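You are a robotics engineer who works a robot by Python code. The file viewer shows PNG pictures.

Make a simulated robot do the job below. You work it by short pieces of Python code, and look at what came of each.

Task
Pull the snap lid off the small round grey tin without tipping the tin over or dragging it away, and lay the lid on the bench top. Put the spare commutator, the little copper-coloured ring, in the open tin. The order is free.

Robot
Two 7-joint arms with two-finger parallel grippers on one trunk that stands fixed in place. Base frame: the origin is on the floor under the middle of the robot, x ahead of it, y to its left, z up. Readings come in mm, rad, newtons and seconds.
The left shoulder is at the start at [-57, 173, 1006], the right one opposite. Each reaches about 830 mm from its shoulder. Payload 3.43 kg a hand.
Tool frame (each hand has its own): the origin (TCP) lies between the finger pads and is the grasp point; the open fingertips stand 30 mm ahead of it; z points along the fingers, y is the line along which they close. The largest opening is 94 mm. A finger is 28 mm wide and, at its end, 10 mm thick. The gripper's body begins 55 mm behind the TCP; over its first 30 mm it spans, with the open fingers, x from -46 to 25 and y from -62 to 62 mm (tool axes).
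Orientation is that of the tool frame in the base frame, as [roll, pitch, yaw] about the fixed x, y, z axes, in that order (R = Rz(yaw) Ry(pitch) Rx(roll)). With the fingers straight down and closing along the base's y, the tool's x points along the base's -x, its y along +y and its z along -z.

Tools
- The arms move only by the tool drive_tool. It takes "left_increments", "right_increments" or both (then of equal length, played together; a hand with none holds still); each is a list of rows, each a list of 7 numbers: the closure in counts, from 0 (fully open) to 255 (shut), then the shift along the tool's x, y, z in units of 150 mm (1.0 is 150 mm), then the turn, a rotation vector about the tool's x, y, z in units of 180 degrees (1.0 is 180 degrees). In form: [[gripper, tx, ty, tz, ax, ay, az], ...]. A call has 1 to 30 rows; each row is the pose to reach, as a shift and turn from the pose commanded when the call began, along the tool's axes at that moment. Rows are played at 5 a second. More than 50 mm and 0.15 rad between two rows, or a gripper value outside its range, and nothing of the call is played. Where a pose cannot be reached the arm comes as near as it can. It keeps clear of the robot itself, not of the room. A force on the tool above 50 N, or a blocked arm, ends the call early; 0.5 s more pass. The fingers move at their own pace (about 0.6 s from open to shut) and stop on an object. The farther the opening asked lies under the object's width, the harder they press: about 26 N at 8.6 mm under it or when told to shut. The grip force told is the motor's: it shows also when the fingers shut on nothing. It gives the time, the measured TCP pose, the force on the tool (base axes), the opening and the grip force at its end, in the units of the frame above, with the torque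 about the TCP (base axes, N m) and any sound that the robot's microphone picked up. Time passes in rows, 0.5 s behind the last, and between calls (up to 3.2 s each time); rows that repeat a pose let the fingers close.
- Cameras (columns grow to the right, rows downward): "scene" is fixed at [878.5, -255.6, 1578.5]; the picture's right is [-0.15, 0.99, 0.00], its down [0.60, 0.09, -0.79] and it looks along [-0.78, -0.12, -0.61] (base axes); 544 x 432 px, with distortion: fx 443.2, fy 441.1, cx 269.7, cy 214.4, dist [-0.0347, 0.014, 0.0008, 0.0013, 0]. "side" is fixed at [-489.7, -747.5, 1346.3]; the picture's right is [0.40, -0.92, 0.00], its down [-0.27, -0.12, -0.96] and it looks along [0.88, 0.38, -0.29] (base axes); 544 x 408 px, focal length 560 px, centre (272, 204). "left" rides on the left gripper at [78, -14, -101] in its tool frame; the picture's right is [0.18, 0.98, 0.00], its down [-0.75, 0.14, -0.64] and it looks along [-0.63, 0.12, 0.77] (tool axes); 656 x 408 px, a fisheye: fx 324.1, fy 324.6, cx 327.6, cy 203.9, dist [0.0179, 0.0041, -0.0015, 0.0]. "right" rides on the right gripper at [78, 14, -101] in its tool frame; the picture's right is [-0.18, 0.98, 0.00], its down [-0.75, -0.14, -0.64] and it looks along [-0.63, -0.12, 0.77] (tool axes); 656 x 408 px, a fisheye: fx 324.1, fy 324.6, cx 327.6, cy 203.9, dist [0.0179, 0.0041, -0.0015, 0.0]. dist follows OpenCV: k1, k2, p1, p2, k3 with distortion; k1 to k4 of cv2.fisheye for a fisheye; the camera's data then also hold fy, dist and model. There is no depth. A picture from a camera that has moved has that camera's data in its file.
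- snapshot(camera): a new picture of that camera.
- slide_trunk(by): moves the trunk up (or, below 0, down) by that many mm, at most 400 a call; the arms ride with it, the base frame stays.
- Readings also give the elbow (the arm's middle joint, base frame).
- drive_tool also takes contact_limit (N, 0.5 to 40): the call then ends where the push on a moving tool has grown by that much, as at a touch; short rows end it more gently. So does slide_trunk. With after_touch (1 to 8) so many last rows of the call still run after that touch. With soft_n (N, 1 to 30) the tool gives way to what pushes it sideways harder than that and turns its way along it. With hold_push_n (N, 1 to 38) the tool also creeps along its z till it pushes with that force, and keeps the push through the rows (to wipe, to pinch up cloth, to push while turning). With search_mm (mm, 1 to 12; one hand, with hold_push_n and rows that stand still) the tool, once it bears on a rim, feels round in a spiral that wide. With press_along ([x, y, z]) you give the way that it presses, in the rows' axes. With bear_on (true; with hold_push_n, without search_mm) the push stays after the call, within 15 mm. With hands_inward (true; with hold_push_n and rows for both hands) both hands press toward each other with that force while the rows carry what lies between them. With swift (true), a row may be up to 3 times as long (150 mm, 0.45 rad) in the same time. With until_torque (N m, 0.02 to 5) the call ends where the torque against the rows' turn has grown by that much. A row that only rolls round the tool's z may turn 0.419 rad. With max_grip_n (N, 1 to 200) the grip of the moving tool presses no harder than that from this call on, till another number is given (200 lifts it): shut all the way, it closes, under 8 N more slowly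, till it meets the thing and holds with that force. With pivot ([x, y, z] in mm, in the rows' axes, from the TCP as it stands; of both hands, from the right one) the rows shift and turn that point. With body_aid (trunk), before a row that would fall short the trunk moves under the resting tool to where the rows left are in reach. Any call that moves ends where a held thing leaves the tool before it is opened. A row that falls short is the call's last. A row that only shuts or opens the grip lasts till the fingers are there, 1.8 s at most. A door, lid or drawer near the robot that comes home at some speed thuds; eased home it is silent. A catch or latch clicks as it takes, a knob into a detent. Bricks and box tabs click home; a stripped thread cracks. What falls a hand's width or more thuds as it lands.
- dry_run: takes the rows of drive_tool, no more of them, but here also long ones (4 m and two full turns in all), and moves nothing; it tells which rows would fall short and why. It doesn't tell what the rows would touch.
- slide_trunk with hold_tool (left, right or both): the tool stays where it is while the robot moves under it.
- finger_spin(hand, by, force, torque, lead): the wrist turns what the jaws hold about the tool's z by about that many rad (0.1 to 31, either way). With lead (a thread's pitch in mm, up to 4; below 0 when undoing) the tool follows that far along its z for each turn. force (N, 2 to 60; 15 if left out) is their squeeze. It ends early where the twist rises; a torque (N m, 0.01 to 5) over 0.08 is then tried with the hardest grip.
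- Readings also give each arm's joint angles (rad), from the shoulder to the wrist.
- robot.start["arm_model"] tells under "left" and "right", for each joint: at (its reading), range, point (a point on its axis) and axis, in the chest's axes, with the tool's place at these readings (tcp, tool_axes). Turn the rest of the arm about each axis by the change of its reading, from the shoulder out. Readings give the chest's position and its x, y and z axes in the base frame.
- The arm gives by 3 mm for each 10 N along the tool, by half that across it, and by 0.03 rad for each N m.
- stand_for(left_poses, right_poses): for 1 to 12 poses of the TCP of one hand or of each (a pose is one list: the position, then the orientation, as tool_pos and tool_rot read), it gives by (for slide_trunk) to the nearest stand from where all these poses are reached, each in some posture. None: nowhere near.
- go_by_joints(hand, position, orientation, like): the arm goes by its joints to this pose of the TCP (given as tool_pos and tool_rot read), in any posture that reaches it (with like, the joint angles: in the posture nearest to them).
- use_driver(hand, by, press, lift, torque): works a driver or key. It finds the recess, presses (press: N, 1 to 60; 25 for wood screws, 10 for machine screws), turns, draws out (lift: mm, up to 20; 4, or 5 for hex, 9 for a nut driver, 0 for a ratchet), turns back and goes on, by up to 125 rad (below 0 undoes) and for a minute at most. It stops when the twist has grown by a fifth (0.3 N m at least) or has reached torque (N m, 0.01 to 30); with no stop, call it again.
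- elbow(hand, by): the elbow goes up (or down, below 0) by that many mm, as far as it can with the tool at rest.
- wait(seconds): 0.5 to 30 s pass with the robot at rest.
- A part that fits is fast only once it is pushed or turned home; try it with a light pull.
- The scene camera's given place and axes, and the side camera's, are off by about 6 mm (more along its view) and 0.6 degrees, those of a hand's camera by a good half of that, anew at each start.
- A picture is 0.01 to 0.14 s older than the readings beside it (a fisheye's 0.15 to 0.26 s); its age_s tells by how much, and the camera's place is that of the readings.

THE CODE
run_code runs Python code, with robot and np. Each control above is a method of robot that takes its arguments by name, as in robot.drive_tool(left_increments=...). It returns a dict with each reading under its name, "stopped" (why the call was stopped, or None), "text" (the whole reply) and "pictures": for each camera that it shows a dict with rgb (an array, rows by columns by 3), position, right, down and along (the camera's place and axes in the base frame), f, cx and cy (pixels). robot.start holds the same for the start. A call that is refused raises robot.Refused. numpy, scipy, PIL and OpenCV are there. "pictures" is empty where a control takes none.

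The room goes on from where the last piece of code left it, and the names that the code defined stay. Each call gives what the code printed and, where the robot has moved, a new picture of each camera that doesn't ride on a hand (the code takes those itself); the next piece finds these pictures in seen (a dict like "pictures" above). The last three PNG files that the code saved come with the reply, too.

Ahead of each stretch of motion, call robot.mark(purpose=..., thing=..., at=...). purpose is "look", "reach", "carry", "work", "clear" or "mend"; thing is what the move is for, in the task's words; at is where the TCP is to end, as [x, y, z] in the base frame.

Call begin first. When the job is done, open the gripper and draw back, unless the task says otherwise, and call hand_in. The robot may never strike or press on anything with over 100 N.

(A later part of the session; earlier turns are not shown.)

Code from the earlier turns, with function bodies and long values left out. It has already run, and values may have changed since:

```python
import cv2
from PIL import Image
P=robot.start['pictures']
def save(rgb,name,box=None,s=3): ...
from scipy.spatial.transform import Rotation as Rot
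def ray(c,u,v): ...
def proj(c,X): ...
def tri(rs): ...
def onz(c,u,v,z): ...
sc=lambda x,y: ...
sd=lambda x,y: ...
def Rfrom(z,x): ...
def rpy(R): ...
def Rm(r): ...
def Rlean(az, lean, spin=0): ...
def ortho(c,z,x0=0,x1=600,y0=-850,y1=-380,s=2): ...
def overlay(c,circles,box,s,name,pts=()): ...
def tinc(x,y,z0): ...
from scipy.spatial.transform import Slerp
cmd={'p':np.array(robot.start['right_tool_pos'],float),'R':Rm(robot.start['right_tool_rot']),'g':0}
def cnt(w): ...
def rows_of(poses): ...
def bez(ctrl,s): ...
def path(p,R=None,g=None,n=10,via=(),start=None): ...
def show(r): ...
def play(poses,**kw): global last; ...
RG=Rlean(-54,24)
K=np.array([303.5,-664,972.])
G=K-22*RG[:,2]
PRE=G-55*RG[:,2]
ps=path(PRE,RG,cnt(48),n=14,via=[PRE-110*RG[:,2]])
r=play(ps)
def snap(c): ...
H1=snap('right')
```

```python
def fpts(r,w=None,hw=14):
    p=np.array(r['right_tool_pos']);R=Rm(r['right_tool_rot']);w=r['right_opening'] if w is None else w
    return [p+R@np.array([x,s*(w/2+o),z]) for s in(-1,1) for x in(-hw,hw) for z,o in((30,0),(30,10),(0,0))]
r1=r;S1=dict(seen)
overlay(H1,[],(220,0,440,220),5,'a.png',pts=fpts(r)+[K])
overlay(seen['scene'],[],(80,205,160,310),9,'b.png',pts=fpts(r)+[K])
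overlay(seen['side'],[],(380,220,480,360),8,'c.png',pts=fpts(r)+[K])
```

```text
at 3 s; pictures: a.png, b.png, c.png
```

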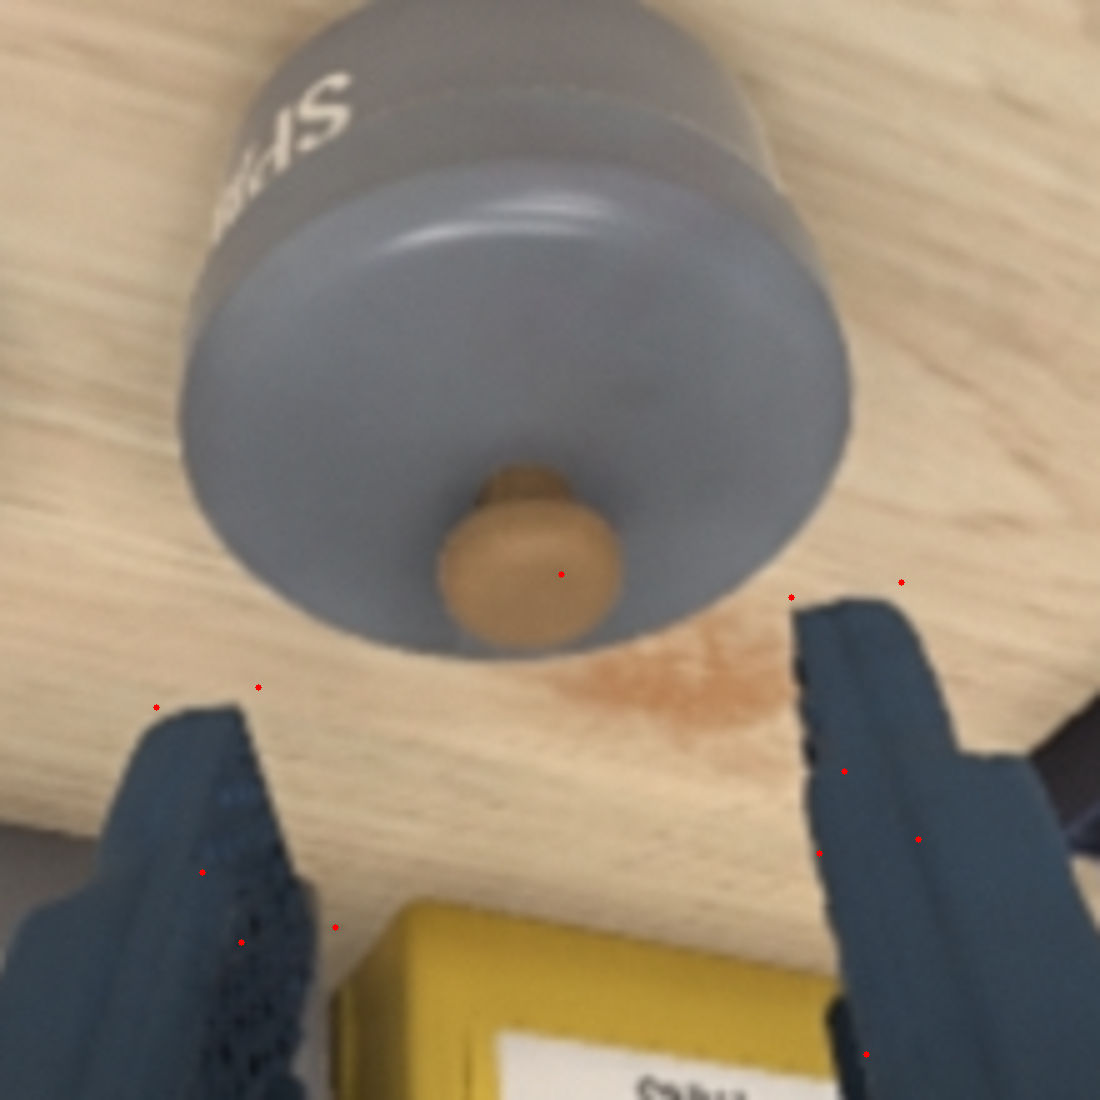

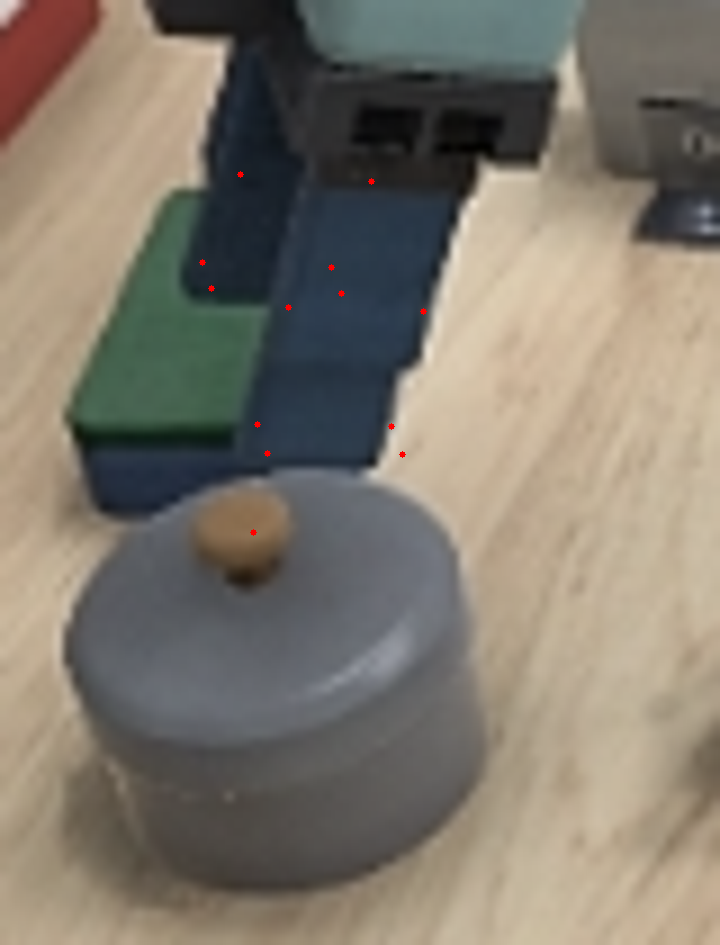

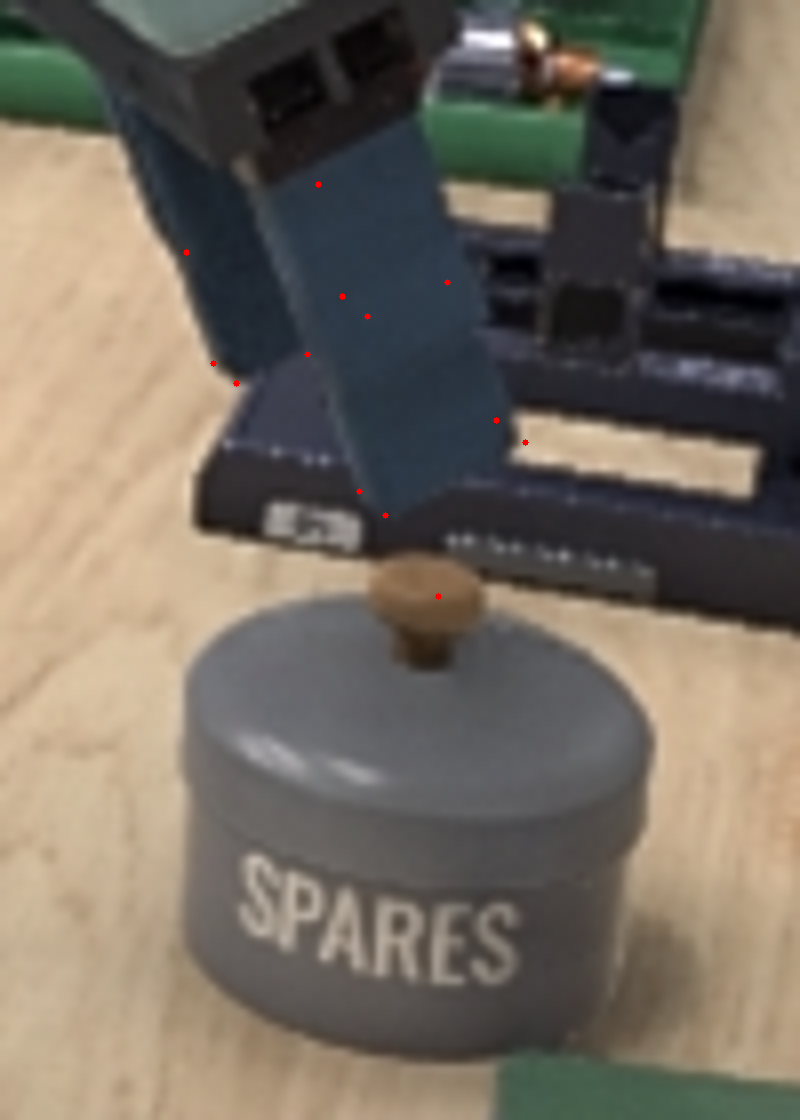

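```python
def px(box,s,x,y): return box[0]+x/s-.5,box[1]+y/s-.5
a=ray(H1,*px((220,0),5,538,562));b=ray(S1['scene'],*px((80,205),9,262,520));c=ray(S1['side'],*px((380,220),8,430,591))
print(tri([a,b,c]),tri([a,b]),tri([a,c]),tri([b,c]))
a=ray(H1,*px((220,0),5,531,573));b=ray(S1['scene'],*px((80,205),9,243,529));c=ray(S1['side'],*px((380,220),8,427,594))
print(tri([a,b,c]),tri([a,b]),tri([a,c]),tri([b,c]))
```

```text
(array([ 300.4, -662.7,  973.3]), [1.0, 0.4, 0.9]) (array([ 300. , -663.3,  972.1]), [0.2, 0.2]) (array([ 299.6, -662.4,  973.9]), [0.8, 0.8]) (array([ 301.3, -662.5,  973.7]), [0.1, 0.1])
(array([ 301.6, -664.5,  972.4]), [1.7, 2.5, 2.5]) (array([ 301.3, -667.6,  969.9]), [0.3, 0.3]) (array([ 298.6, -662.5,  974.5]), [0.2, 0.2]) (array([ 303.9, -663.7,  972.8]), [2.0, 2.0])
at 3 s; pictures: none, as the robot has not moved
```

```python
K=np.array([300.3,-662.9,973.])
off=np.array([1.4,0.4,0.7])
G=K-22.5*RG[:,2]
robot.mark(purpose='reach',thing='snap lid of the grey tin',at=G.round(1).tolist())
r=play(path(G+off,RG,cnt(36),n=7),contact_limit=6)
H2=snap('right');r2=r
overlay(H2,[],(200,40,460,260),4,'a.png',pts=fpts(r)+[K])
c=snap('side');overlay(c,[],(380,240,480,360),8,'c.png',pts=fpts(r)+[K])
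```

```text
t: 5.9
right_tool_pos: [295.5, -656.0, 995.0]
right_tool_rot: [-3.14, 0.418, 2.2]
right_ft_force: [-0.3, 0.9, 2.5]
right_wrist_torque: [0.0, 0.0, 0.01]
right_opening: 36.0
right_gripper_force: 0.0
right_joint angles: [0.892, 0.276, 0.052, 1.26, -0.192, 0.836, 0.119]
right_elbow: [55.9, -364.8, 1242.9]
right joints allow a turn about the tool's z of: [3.491, -3.316]
trunk travel left (down, up): [-282.0, 53.0]
chest position: [-86.4, 0.3, 1009.4]
chest axes: [[0.99, 0.0, -0.1409], [0.0, 1.0, -0.0001], [0.1409, 0.0001, 0.99]]
err [-0.8 -0.9  0.7] [ 0.001  0.001 -0.001]
at 6 s; pictures: scene, side, a.png, c.png
```

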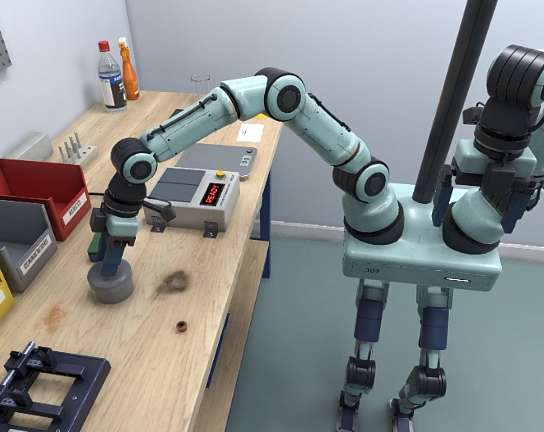

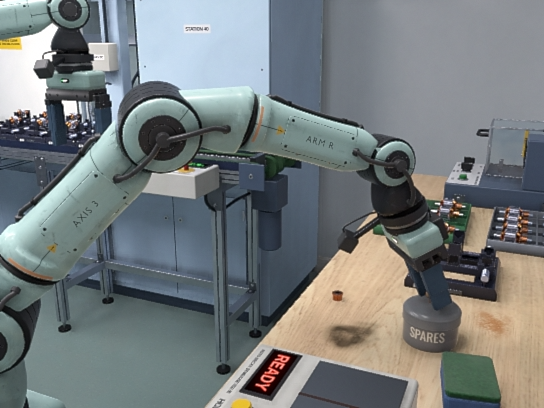

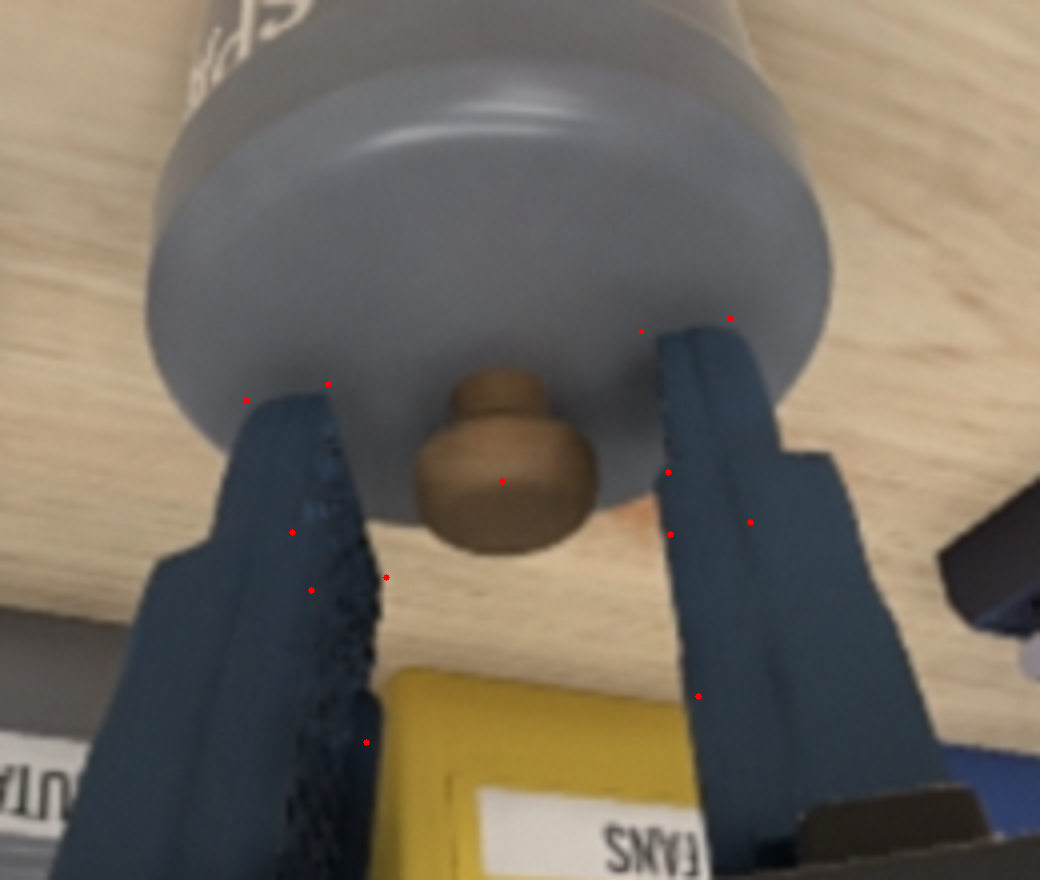

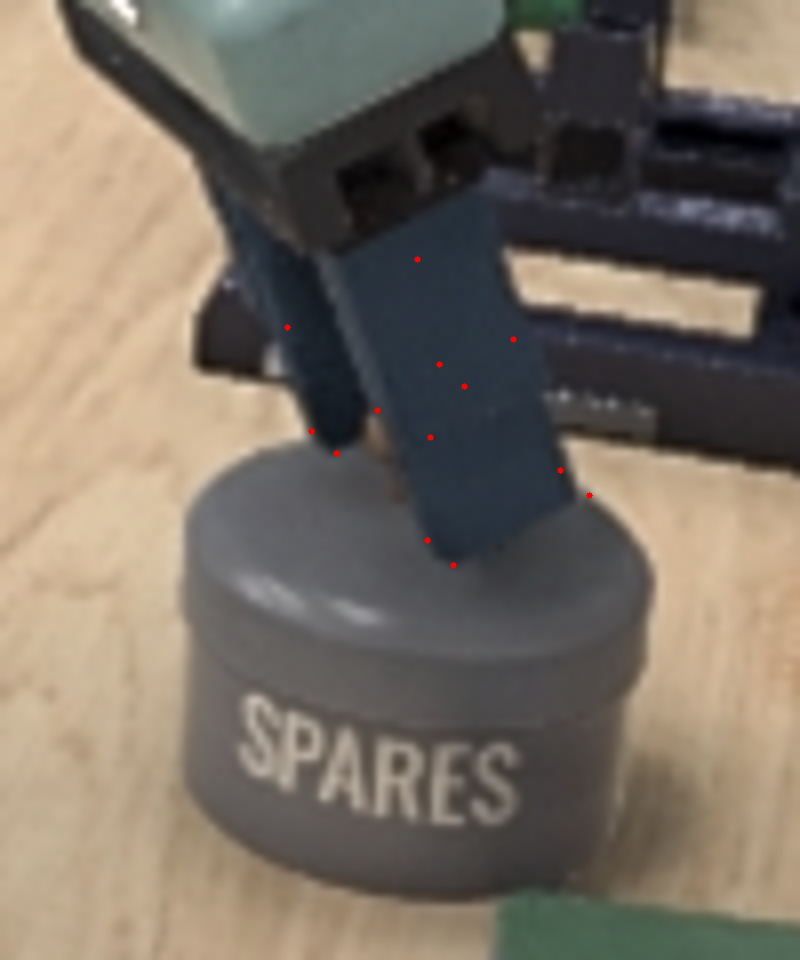

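```python
p=cmd['p']+[0,0,1.2]
robot.mark(purpose='reach',thing='snap lid of the grey tin',at=p.round(1).tolist())
r=play([(p,RG,cnt(26)),(p,RG,cnt(18)),(p,RG,255)])
H3=snap('right');r3=r
overlay(H3,[],(200,0,460,260),4,'a.png',pts=[K])
```

```text
t: 6.7
right_tool_pos: [295.4, -656.1, 995.0]
right_tool_rot: [3.14, 0.419, 2.2]
right_ft_force: [0.8, -0.7, 0.8]
right_mean force: [0.25, -0.26, 1.21]
right_wrist_torque: [-0.03, -0.01, 0.01]
right_opening: 19.2
right_gripper_force: 24.9
right_joint angles: [0.892, 0.274, 0.052, 1.26, -0.192, 0.836, 0.119]
right_elbow: [55.9, -364.8, 1242.9]
right joints allow a turn about the tool's z of: [3.491, -3.316]
trunk travel left (down, up): [-282.0, 53.0]
chest position: [-86.4, 0.2, 1009.4]
chest axes: [[0.99, 0.0, -0.141], [0.0, 1.0, 0.0], [0.141, 0.0, 0.99]]
err [-0.9 -1.  -0.5] [-0.002 -0.    -0.001]
at 7 s; pictures: scene, side, a.png
```

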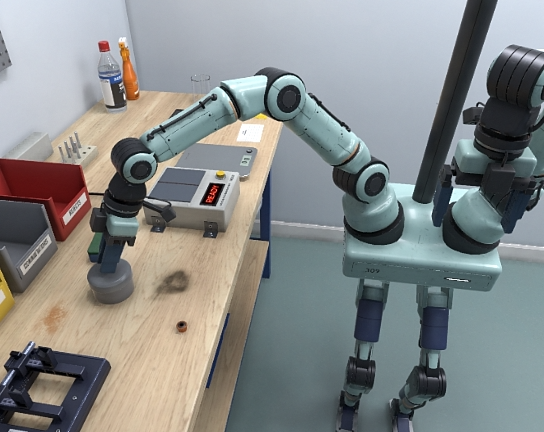

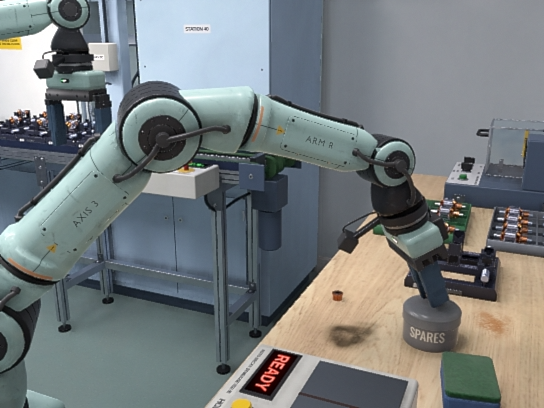

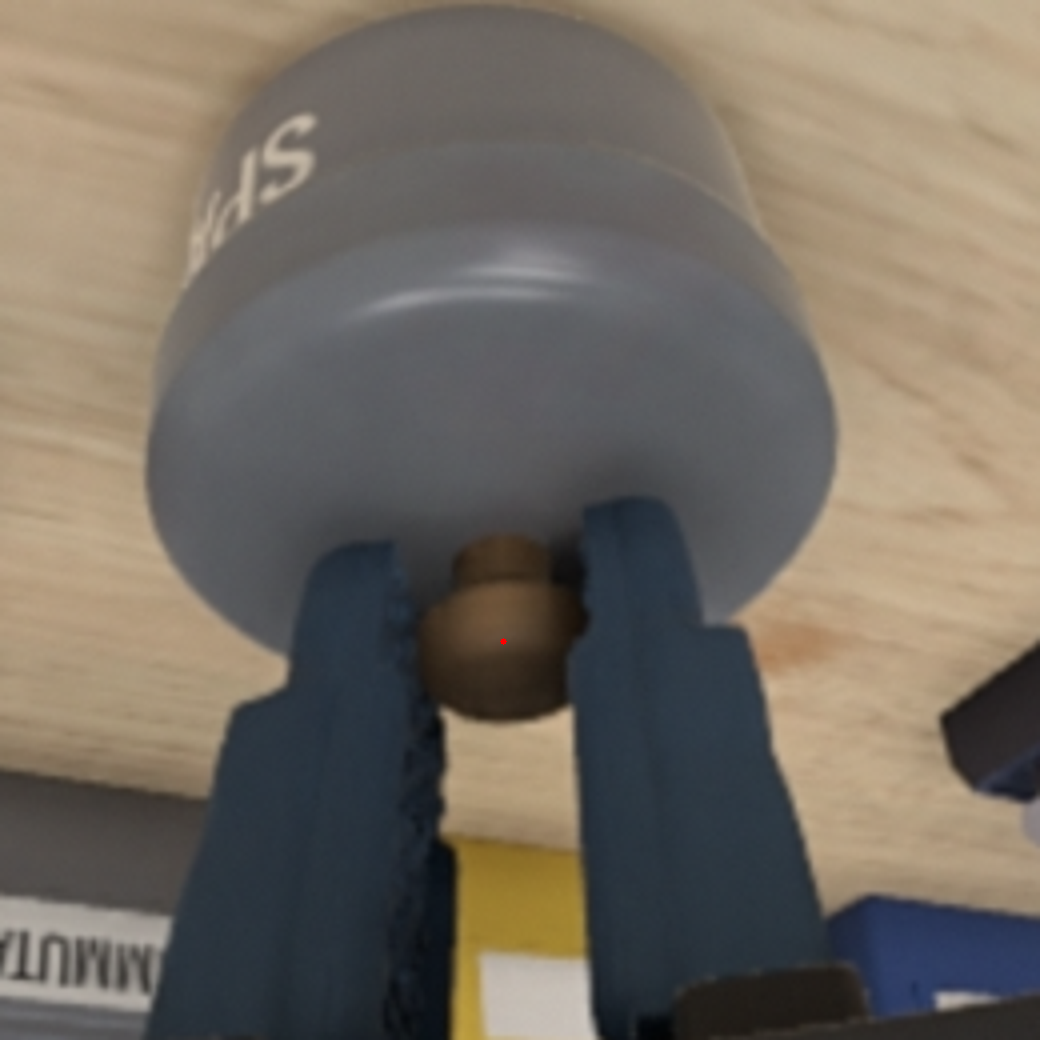

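```python
PG=cmd['p'].copy()
p=PG+[0,0,10]
robot.mark(purpose='work',thing='snap lid of the grey tin',at=p.round(1).tolist())
r=play(path(p,n=6))
H4=snap('right');r4=r
overlay(H4,[],(200,0,460,260),4,'a.png',pts=[K])
c=snap('side');overlay(c,[],(380,240,480,360),8,'c.png')
```

```text
t: 8.3
right_tool_pos: [293.8, -655.9, 1005.5]
right_tool_rot: [3.14, 0.419, 2.2]
right_ft_force: [0.1, -0.8, 0.1]
right_wrist_torque: [-0.01, 0.01, 0.0]
right_opening: 19.2
right_gripper_force: 25.0
right_joint angles: [0.89, 0.267, 0.052, 1.241, -0.188, 0.864, 0.115]
right_elbow: [54.9, -362.1, 1245.4]
right joints allow a turn about the tool's z of: [2.967, -3.316]
trunk travel left (down, up): [-282.0, 53.0]
chest position: [-86.4, 0.2, 1009.4]
chest axes: [[0.99, 0.0, -0.141], [0.0, 1.0, 0.0], [0.141, 0.0, 0.99]]
heard: pop
err [-2.5 -0.8  0. ] [-0.002 -0.    -0.001]
at 8 s; pictures: scene, side, a.png, c.png
```

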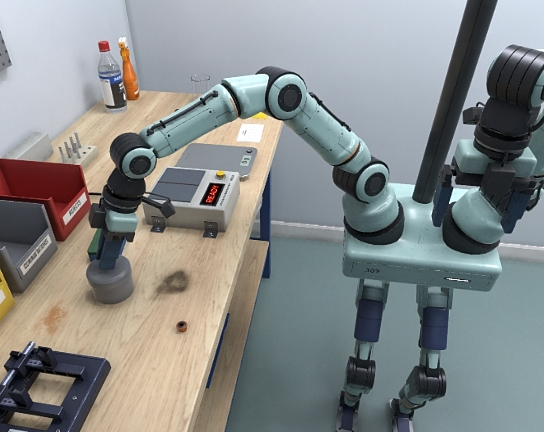

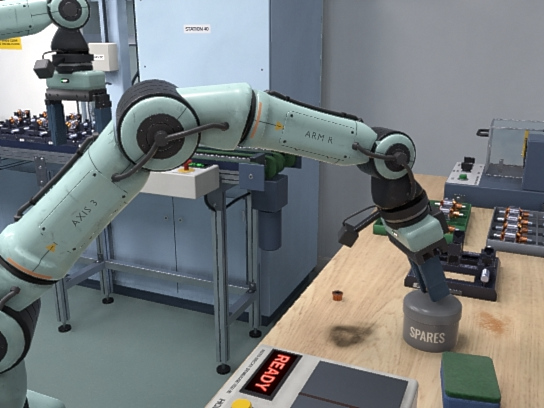

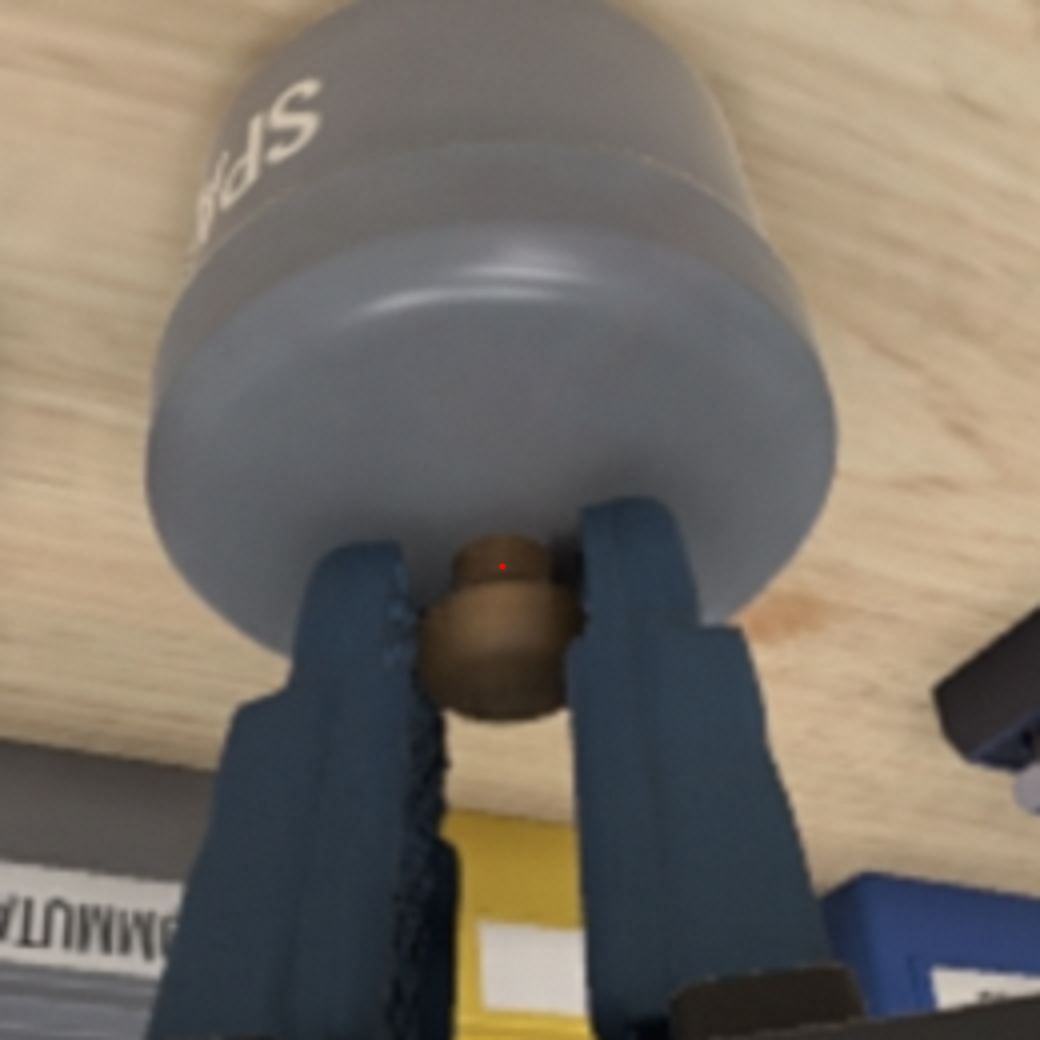

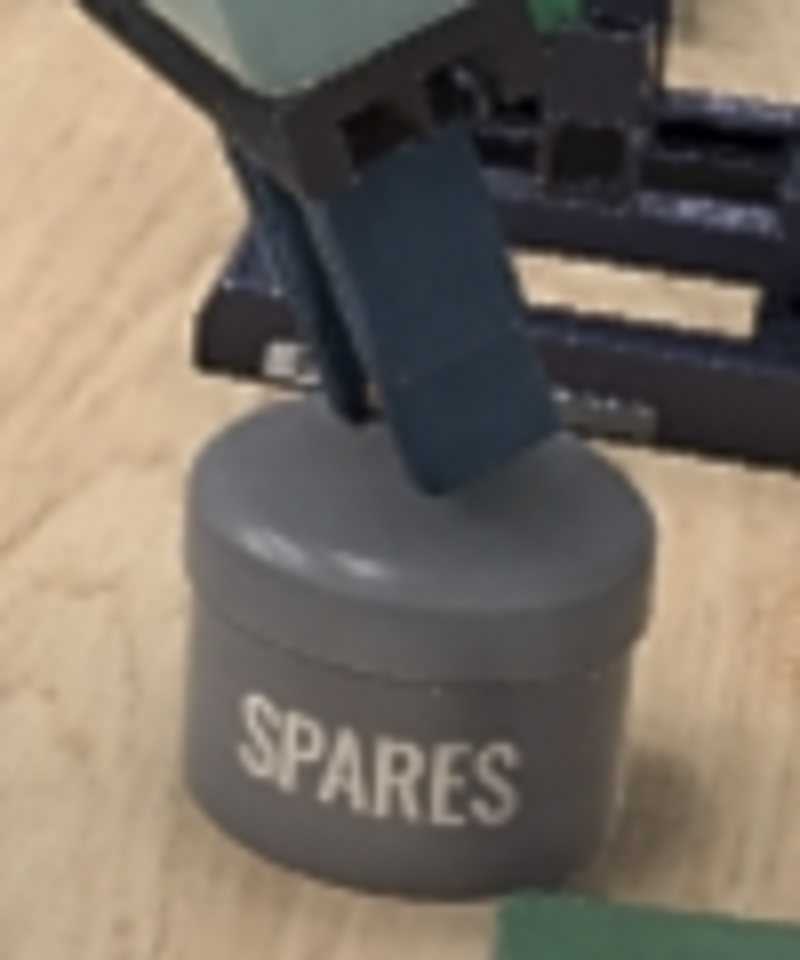

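```python
LID=np.array([392,-594.])
d=np.r_[LID-K[:2],0]
pl=PG+d; pl[2]=968
ps=path(pl,n=16,via=[PG+[0,0,55],PG+[0,0,70],PG+d+[0,0,60],PG+d+[0,0,45]])
for p,_,_ in ps: print((p-PG).round(0),round(np.linalg.norm((p-PG)[:2])))
dr=robot.dry_run(right_increments=rows_of(ps+[(pl-[0,0,14],RG,255)]));print(dr['text'])
```

```text
[ 0.  0. 15.] 0
[ 0.  0. 23.] 0
[ 1.  1. 34.] 2
[ 6.  5. 45.] 8
[16. 12. 53.] 20
[29. 22. 56.] 36
[42. 32. 56.] 53
[56. 42. 53.] 70
[69. 52. 47.] 87
[80. 60. 37.] 100
[87. 65. 23.] 109
[90. 68.  9.] 113
[91. 69. -4.] 114
[ 92.  69. -14.] 115
[ 92.  69. -23.] 115
[ 92.  69. -27.] 115
every row is in reach
at 8 s; pictures: scene, side
```

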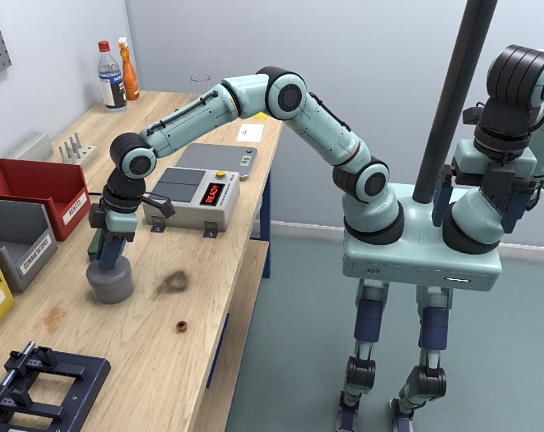

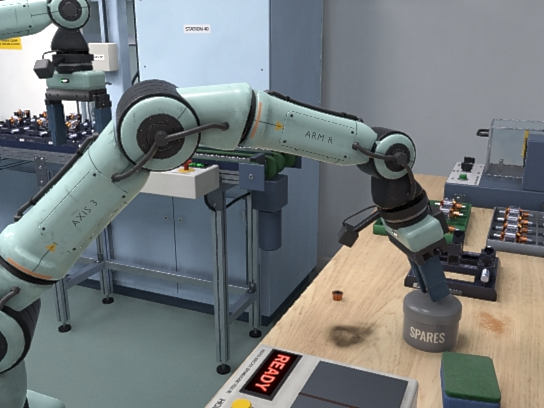

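```python
robot.mark(purpose='carry',thing='snap lid of the grey tin',at=[round(pl[0],1),round(pl[1],1),958.])
r=play(ps)
if not r['stopped']:
    r=play([(pl-[0,0,k],RG,255) for k in (2.5,5,7,8.5,10,11.5,13,14.5,16)],contact_limit=3)
H5=snap('right');r5=r
overlay(H5,[],(0,0,656,408),2,'a.png')
c=snap('side');overlay(c,[],(310,230,480,360),7,'c.png')
c=snap('scene');overlay(c,[],(70,230,210,370),7,'b.png')
```

```text
t: 11.8
right_tool_pos: [387.1, -586.1, 967.0]
right_tool_rot: [3.14, 0.419, 2.202]
right_ft_force: [0.1, 0.1, -0.8]
right_wrist_torque: [0.01, -0.02, 0.02]
right_opening: 19.2
right_gripper_force: 24.9
right_joint angles: [0.668, 0.374, 0.098, 1.243, -0.463, 0.84, 0.49]
right_elbow: [96.8, -359.1, 1225.4]
right joints allow a turn about the tool's z of: [3.316, -3.665]
trunk travel left (down, up): [-282.0, 53.0]
chest position: [-86.4, 0.2, 1009.4]
chest axes: [[0.99, 0.0, -0.141], [0.0, 1.0, 0.0], [0.141, 0.0, 0.99]]
err [-0.9  0.1 -1. ] [-0.003 -0.    -0.003]
t: 13.8
right_tool_pos: [387.7, -586.5, 959.7]
right_tool_rot: [-3.141, 0.42, 2.201]
right_ft_force: [0.1, 0.1, 0.5]
right_wrist_torque: [-0.03, -0.02, -0.01]
right_opening: 19.2
right_gripper_force: 24.6
right_joint angles: [0.668, 0.38, 0.091, 1.258, -0.468, 0.815, 0.499]
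right_elbow: [97.9, -357.1, 1224.3]
right joints allow a turn about the tool's z of: [3.316, -3.665]
trunk travel left (down, up): [-282.0, 53.0]
chest position: [-86.4, 0.2, 1009.4]
chest axes: [[0.99, 0.0, -0.141], [0.0, 1.0, 0.0], [0.141, 0.0, 0.99]]
stopped in row 7 (right hand): the force on the tool changed by as much as was asked; the commanded pose now lies on the row's line, as far along as the tool got
err [-0.3 -0.3  7.7] [-0.    -0.001 -0.002]
at 14 s; pictures: scene, side, a.png, c.png, b.png
```

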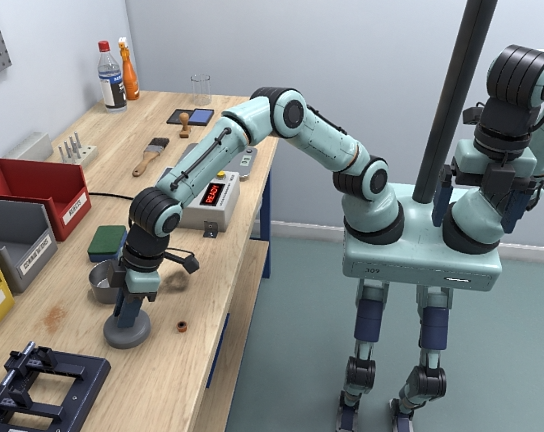

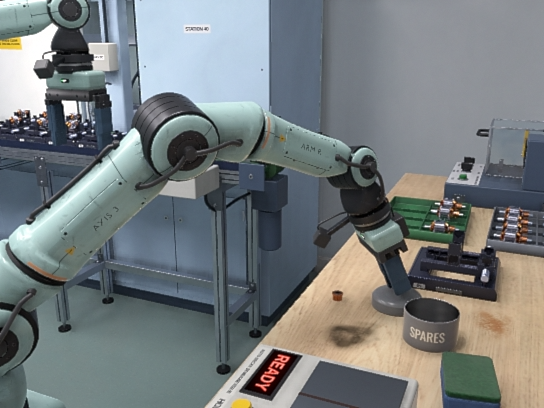

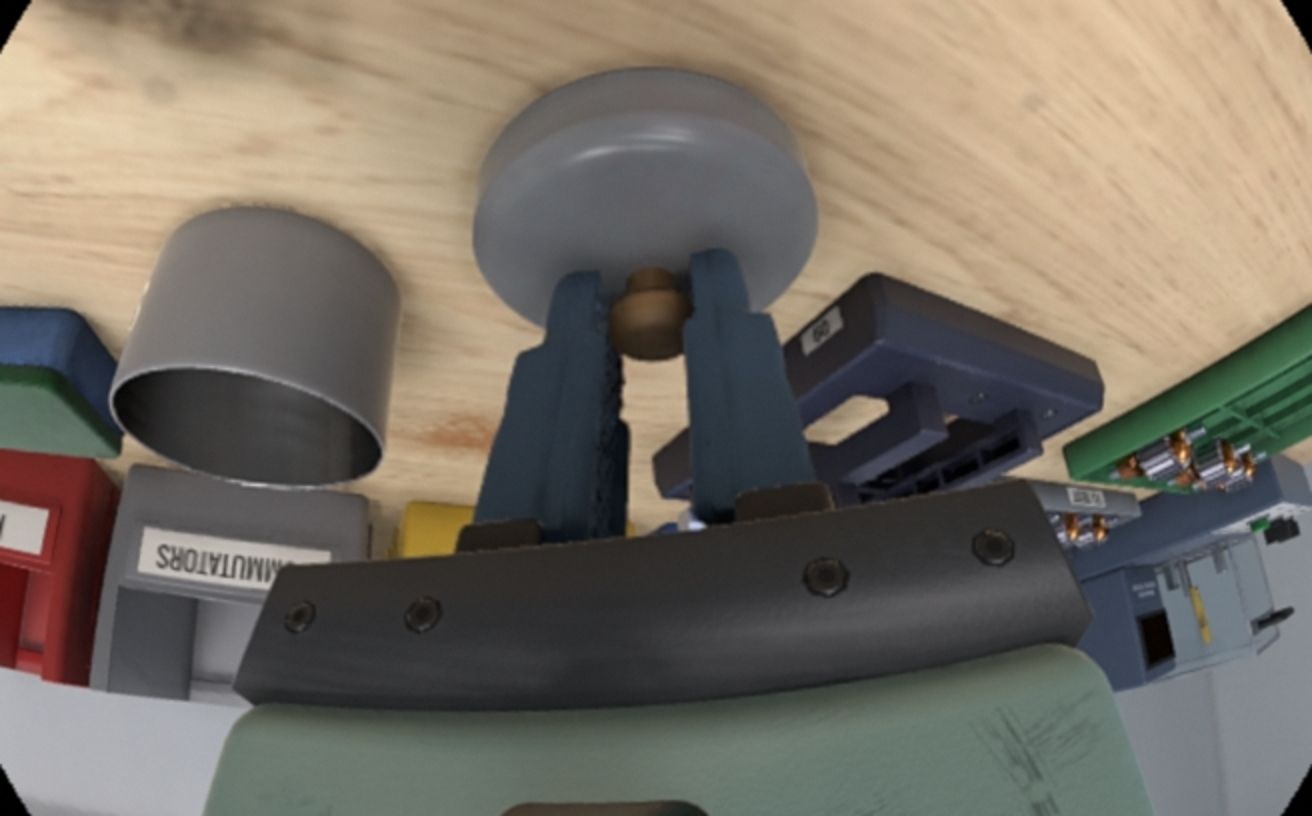

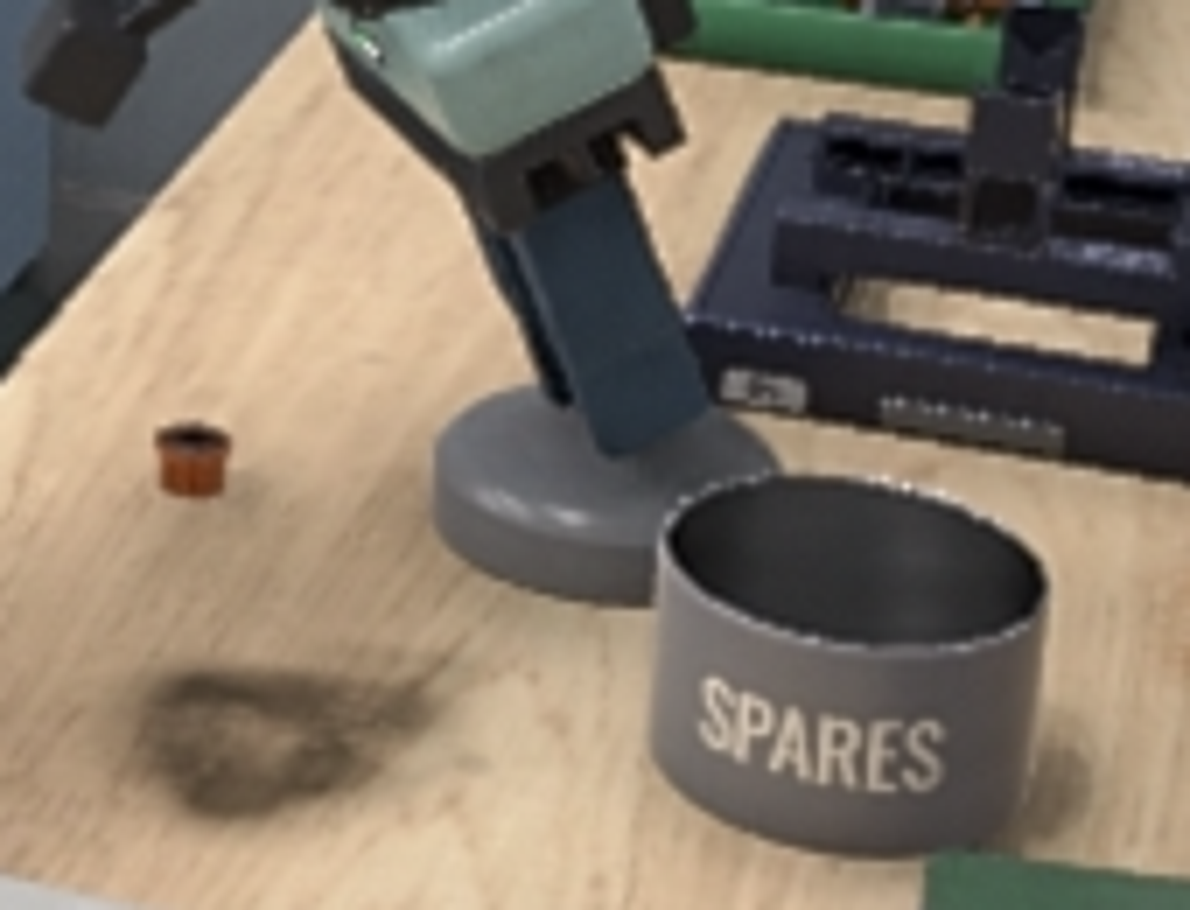

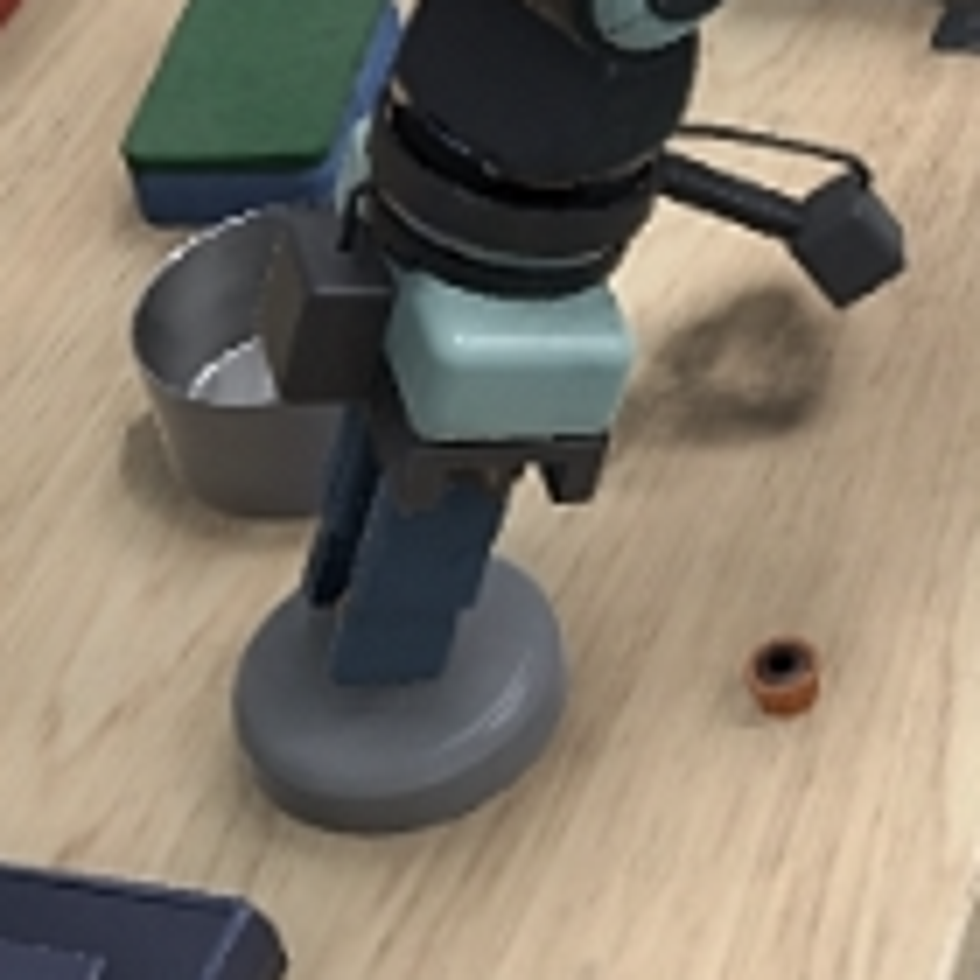

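```python
def cs(u,v): return u+19/9,v-9/9
def cd(u,v): return u+3/8,v-3/8
print('ring top',tri([ray(P['scene'],*cs(*sc(1005,765))),ray(P['side'],*cd(*sd(141,138)))]))
RR=Rlean(-54,13)
RING=np.array([376,-494,900.])
tip=RING+[0,0,5.5]
GR=tip-30*RR[:,2]
PR=GR-40*RR[:,2]
p0=cmd['p'].copy();R0=cmd['R']
up=p0-32*RG[:,2]
ps1=[(p0,R0,cnt(38))]+path(up,RG,cnt(38),n=4,start=dict(p=p0,R=R0,g=cnt(38)))
ps2=path(PR,RR,cnt(38),n=8,via=[up-12*RG[:,2],PR-25*RR[:,2]],start=dict(p=up,R=RG,g=cnt(38)))
dr=robot.dry_run(right_increments=rows_of(ps1+ps2+[(GR,RR,100),([295,-656,1002],RR,255),([300,-663,937],RR,255)]));print(dr['text'])
if 'every row is in reach' in dr['text']:
    robot.mark(purpose='clear',thing='snap lid of the grey tin',at=up.round(1).tolist())
    r=play(ps1)
    if not r['stopped']:
        robot.mark(purpose='reach',thing='spare commutator',at=GR.round(1).tolist())
        r=play(ps2)
    H6=snap('right');r6=r
    rc=lambda c:[(c[0],c[1],c[2],7.5),(c[0],c[1],c[2]+13,8.5)]
    overlay(H6,rc(RING),(200,0,460,220),5,'a.png',pts=fpts(r))
    S6={k:snap(k) for k in('side','scene')}
    overlay(S6['side'],rc(RING),(300,230,400,320),10,'c.png',pts=fpts(r))
    overlay(S6['scene'],rc(RING),(130,260,220,350),10,'b.png',pts=fpts(r))
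```

```text
ring top (array([ 376.7, -493.6,  910.4]), [0.5, 0.5])
every row is in reach
t: 15.4
right_tool_pos: [377.7, -575.6, 988.7]
right_tool_rot: [-3.141, 0.418, 2.201]
right_ft_force: [-0.7, 0.4, 0.6]
right_wrist_torque: [-0.01, -0.01, -0.01]
right_opening: 38.4
right_gripper_force: 0.0
right_joint angles: [0.654, 0.311, 0.093, 1.285, -0.459, 0.86, 0.496]
right_elbow: [86.0, -348.7, 1240.5]
right joints allow a turn about the tool's z of: [2.618, -3.665]
trunk travel left (down, up): [-282.0, 53.0]
chest position: [-86.4, 0.2, 1009.4]
chest axes: [[0.99, 0.0, -0.1409], [0.0, 1.0, 0.0], [0.1409, 0.0, 0.99]]
err [-2.3  0.4 -0.2] [-0.     0.001 -0.002]
t: 17.6
right_tool_pos: [364.7, -481.0, 974.1]
right_tool_rot: [-3.138, 0.228, 2.2]
right_ft_force: [0.2, -0.6, 0.7]
right_wrist_torque: [0.0, 0.01, -0.03]
right_opening: 38.4
right_gripper_force: 0.1
right_joint angles: [0.541, 0.232, 0.113, 1.477, -0.452, 0.979, 0.639]
right_elbow: [72.1, -325.9, 1257.6]
right joints allow a turn about the tool's z of: [2.443, -3.84]
trunk travel left (down, up): [-282.0, 53.0]
chest position: [-86.4, 0.2, 1009.4]
chest axes: [[0.99, 0.0, -0.1409], [0.0, 1.0, 0.0], [0.1409, 0.0, 0.99]]
err [-2.   0.3  0.4] [ 0.003 -0.001 -0.001]
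at 18 s; pictures: scene, side, a.png, c.png, b.png
```

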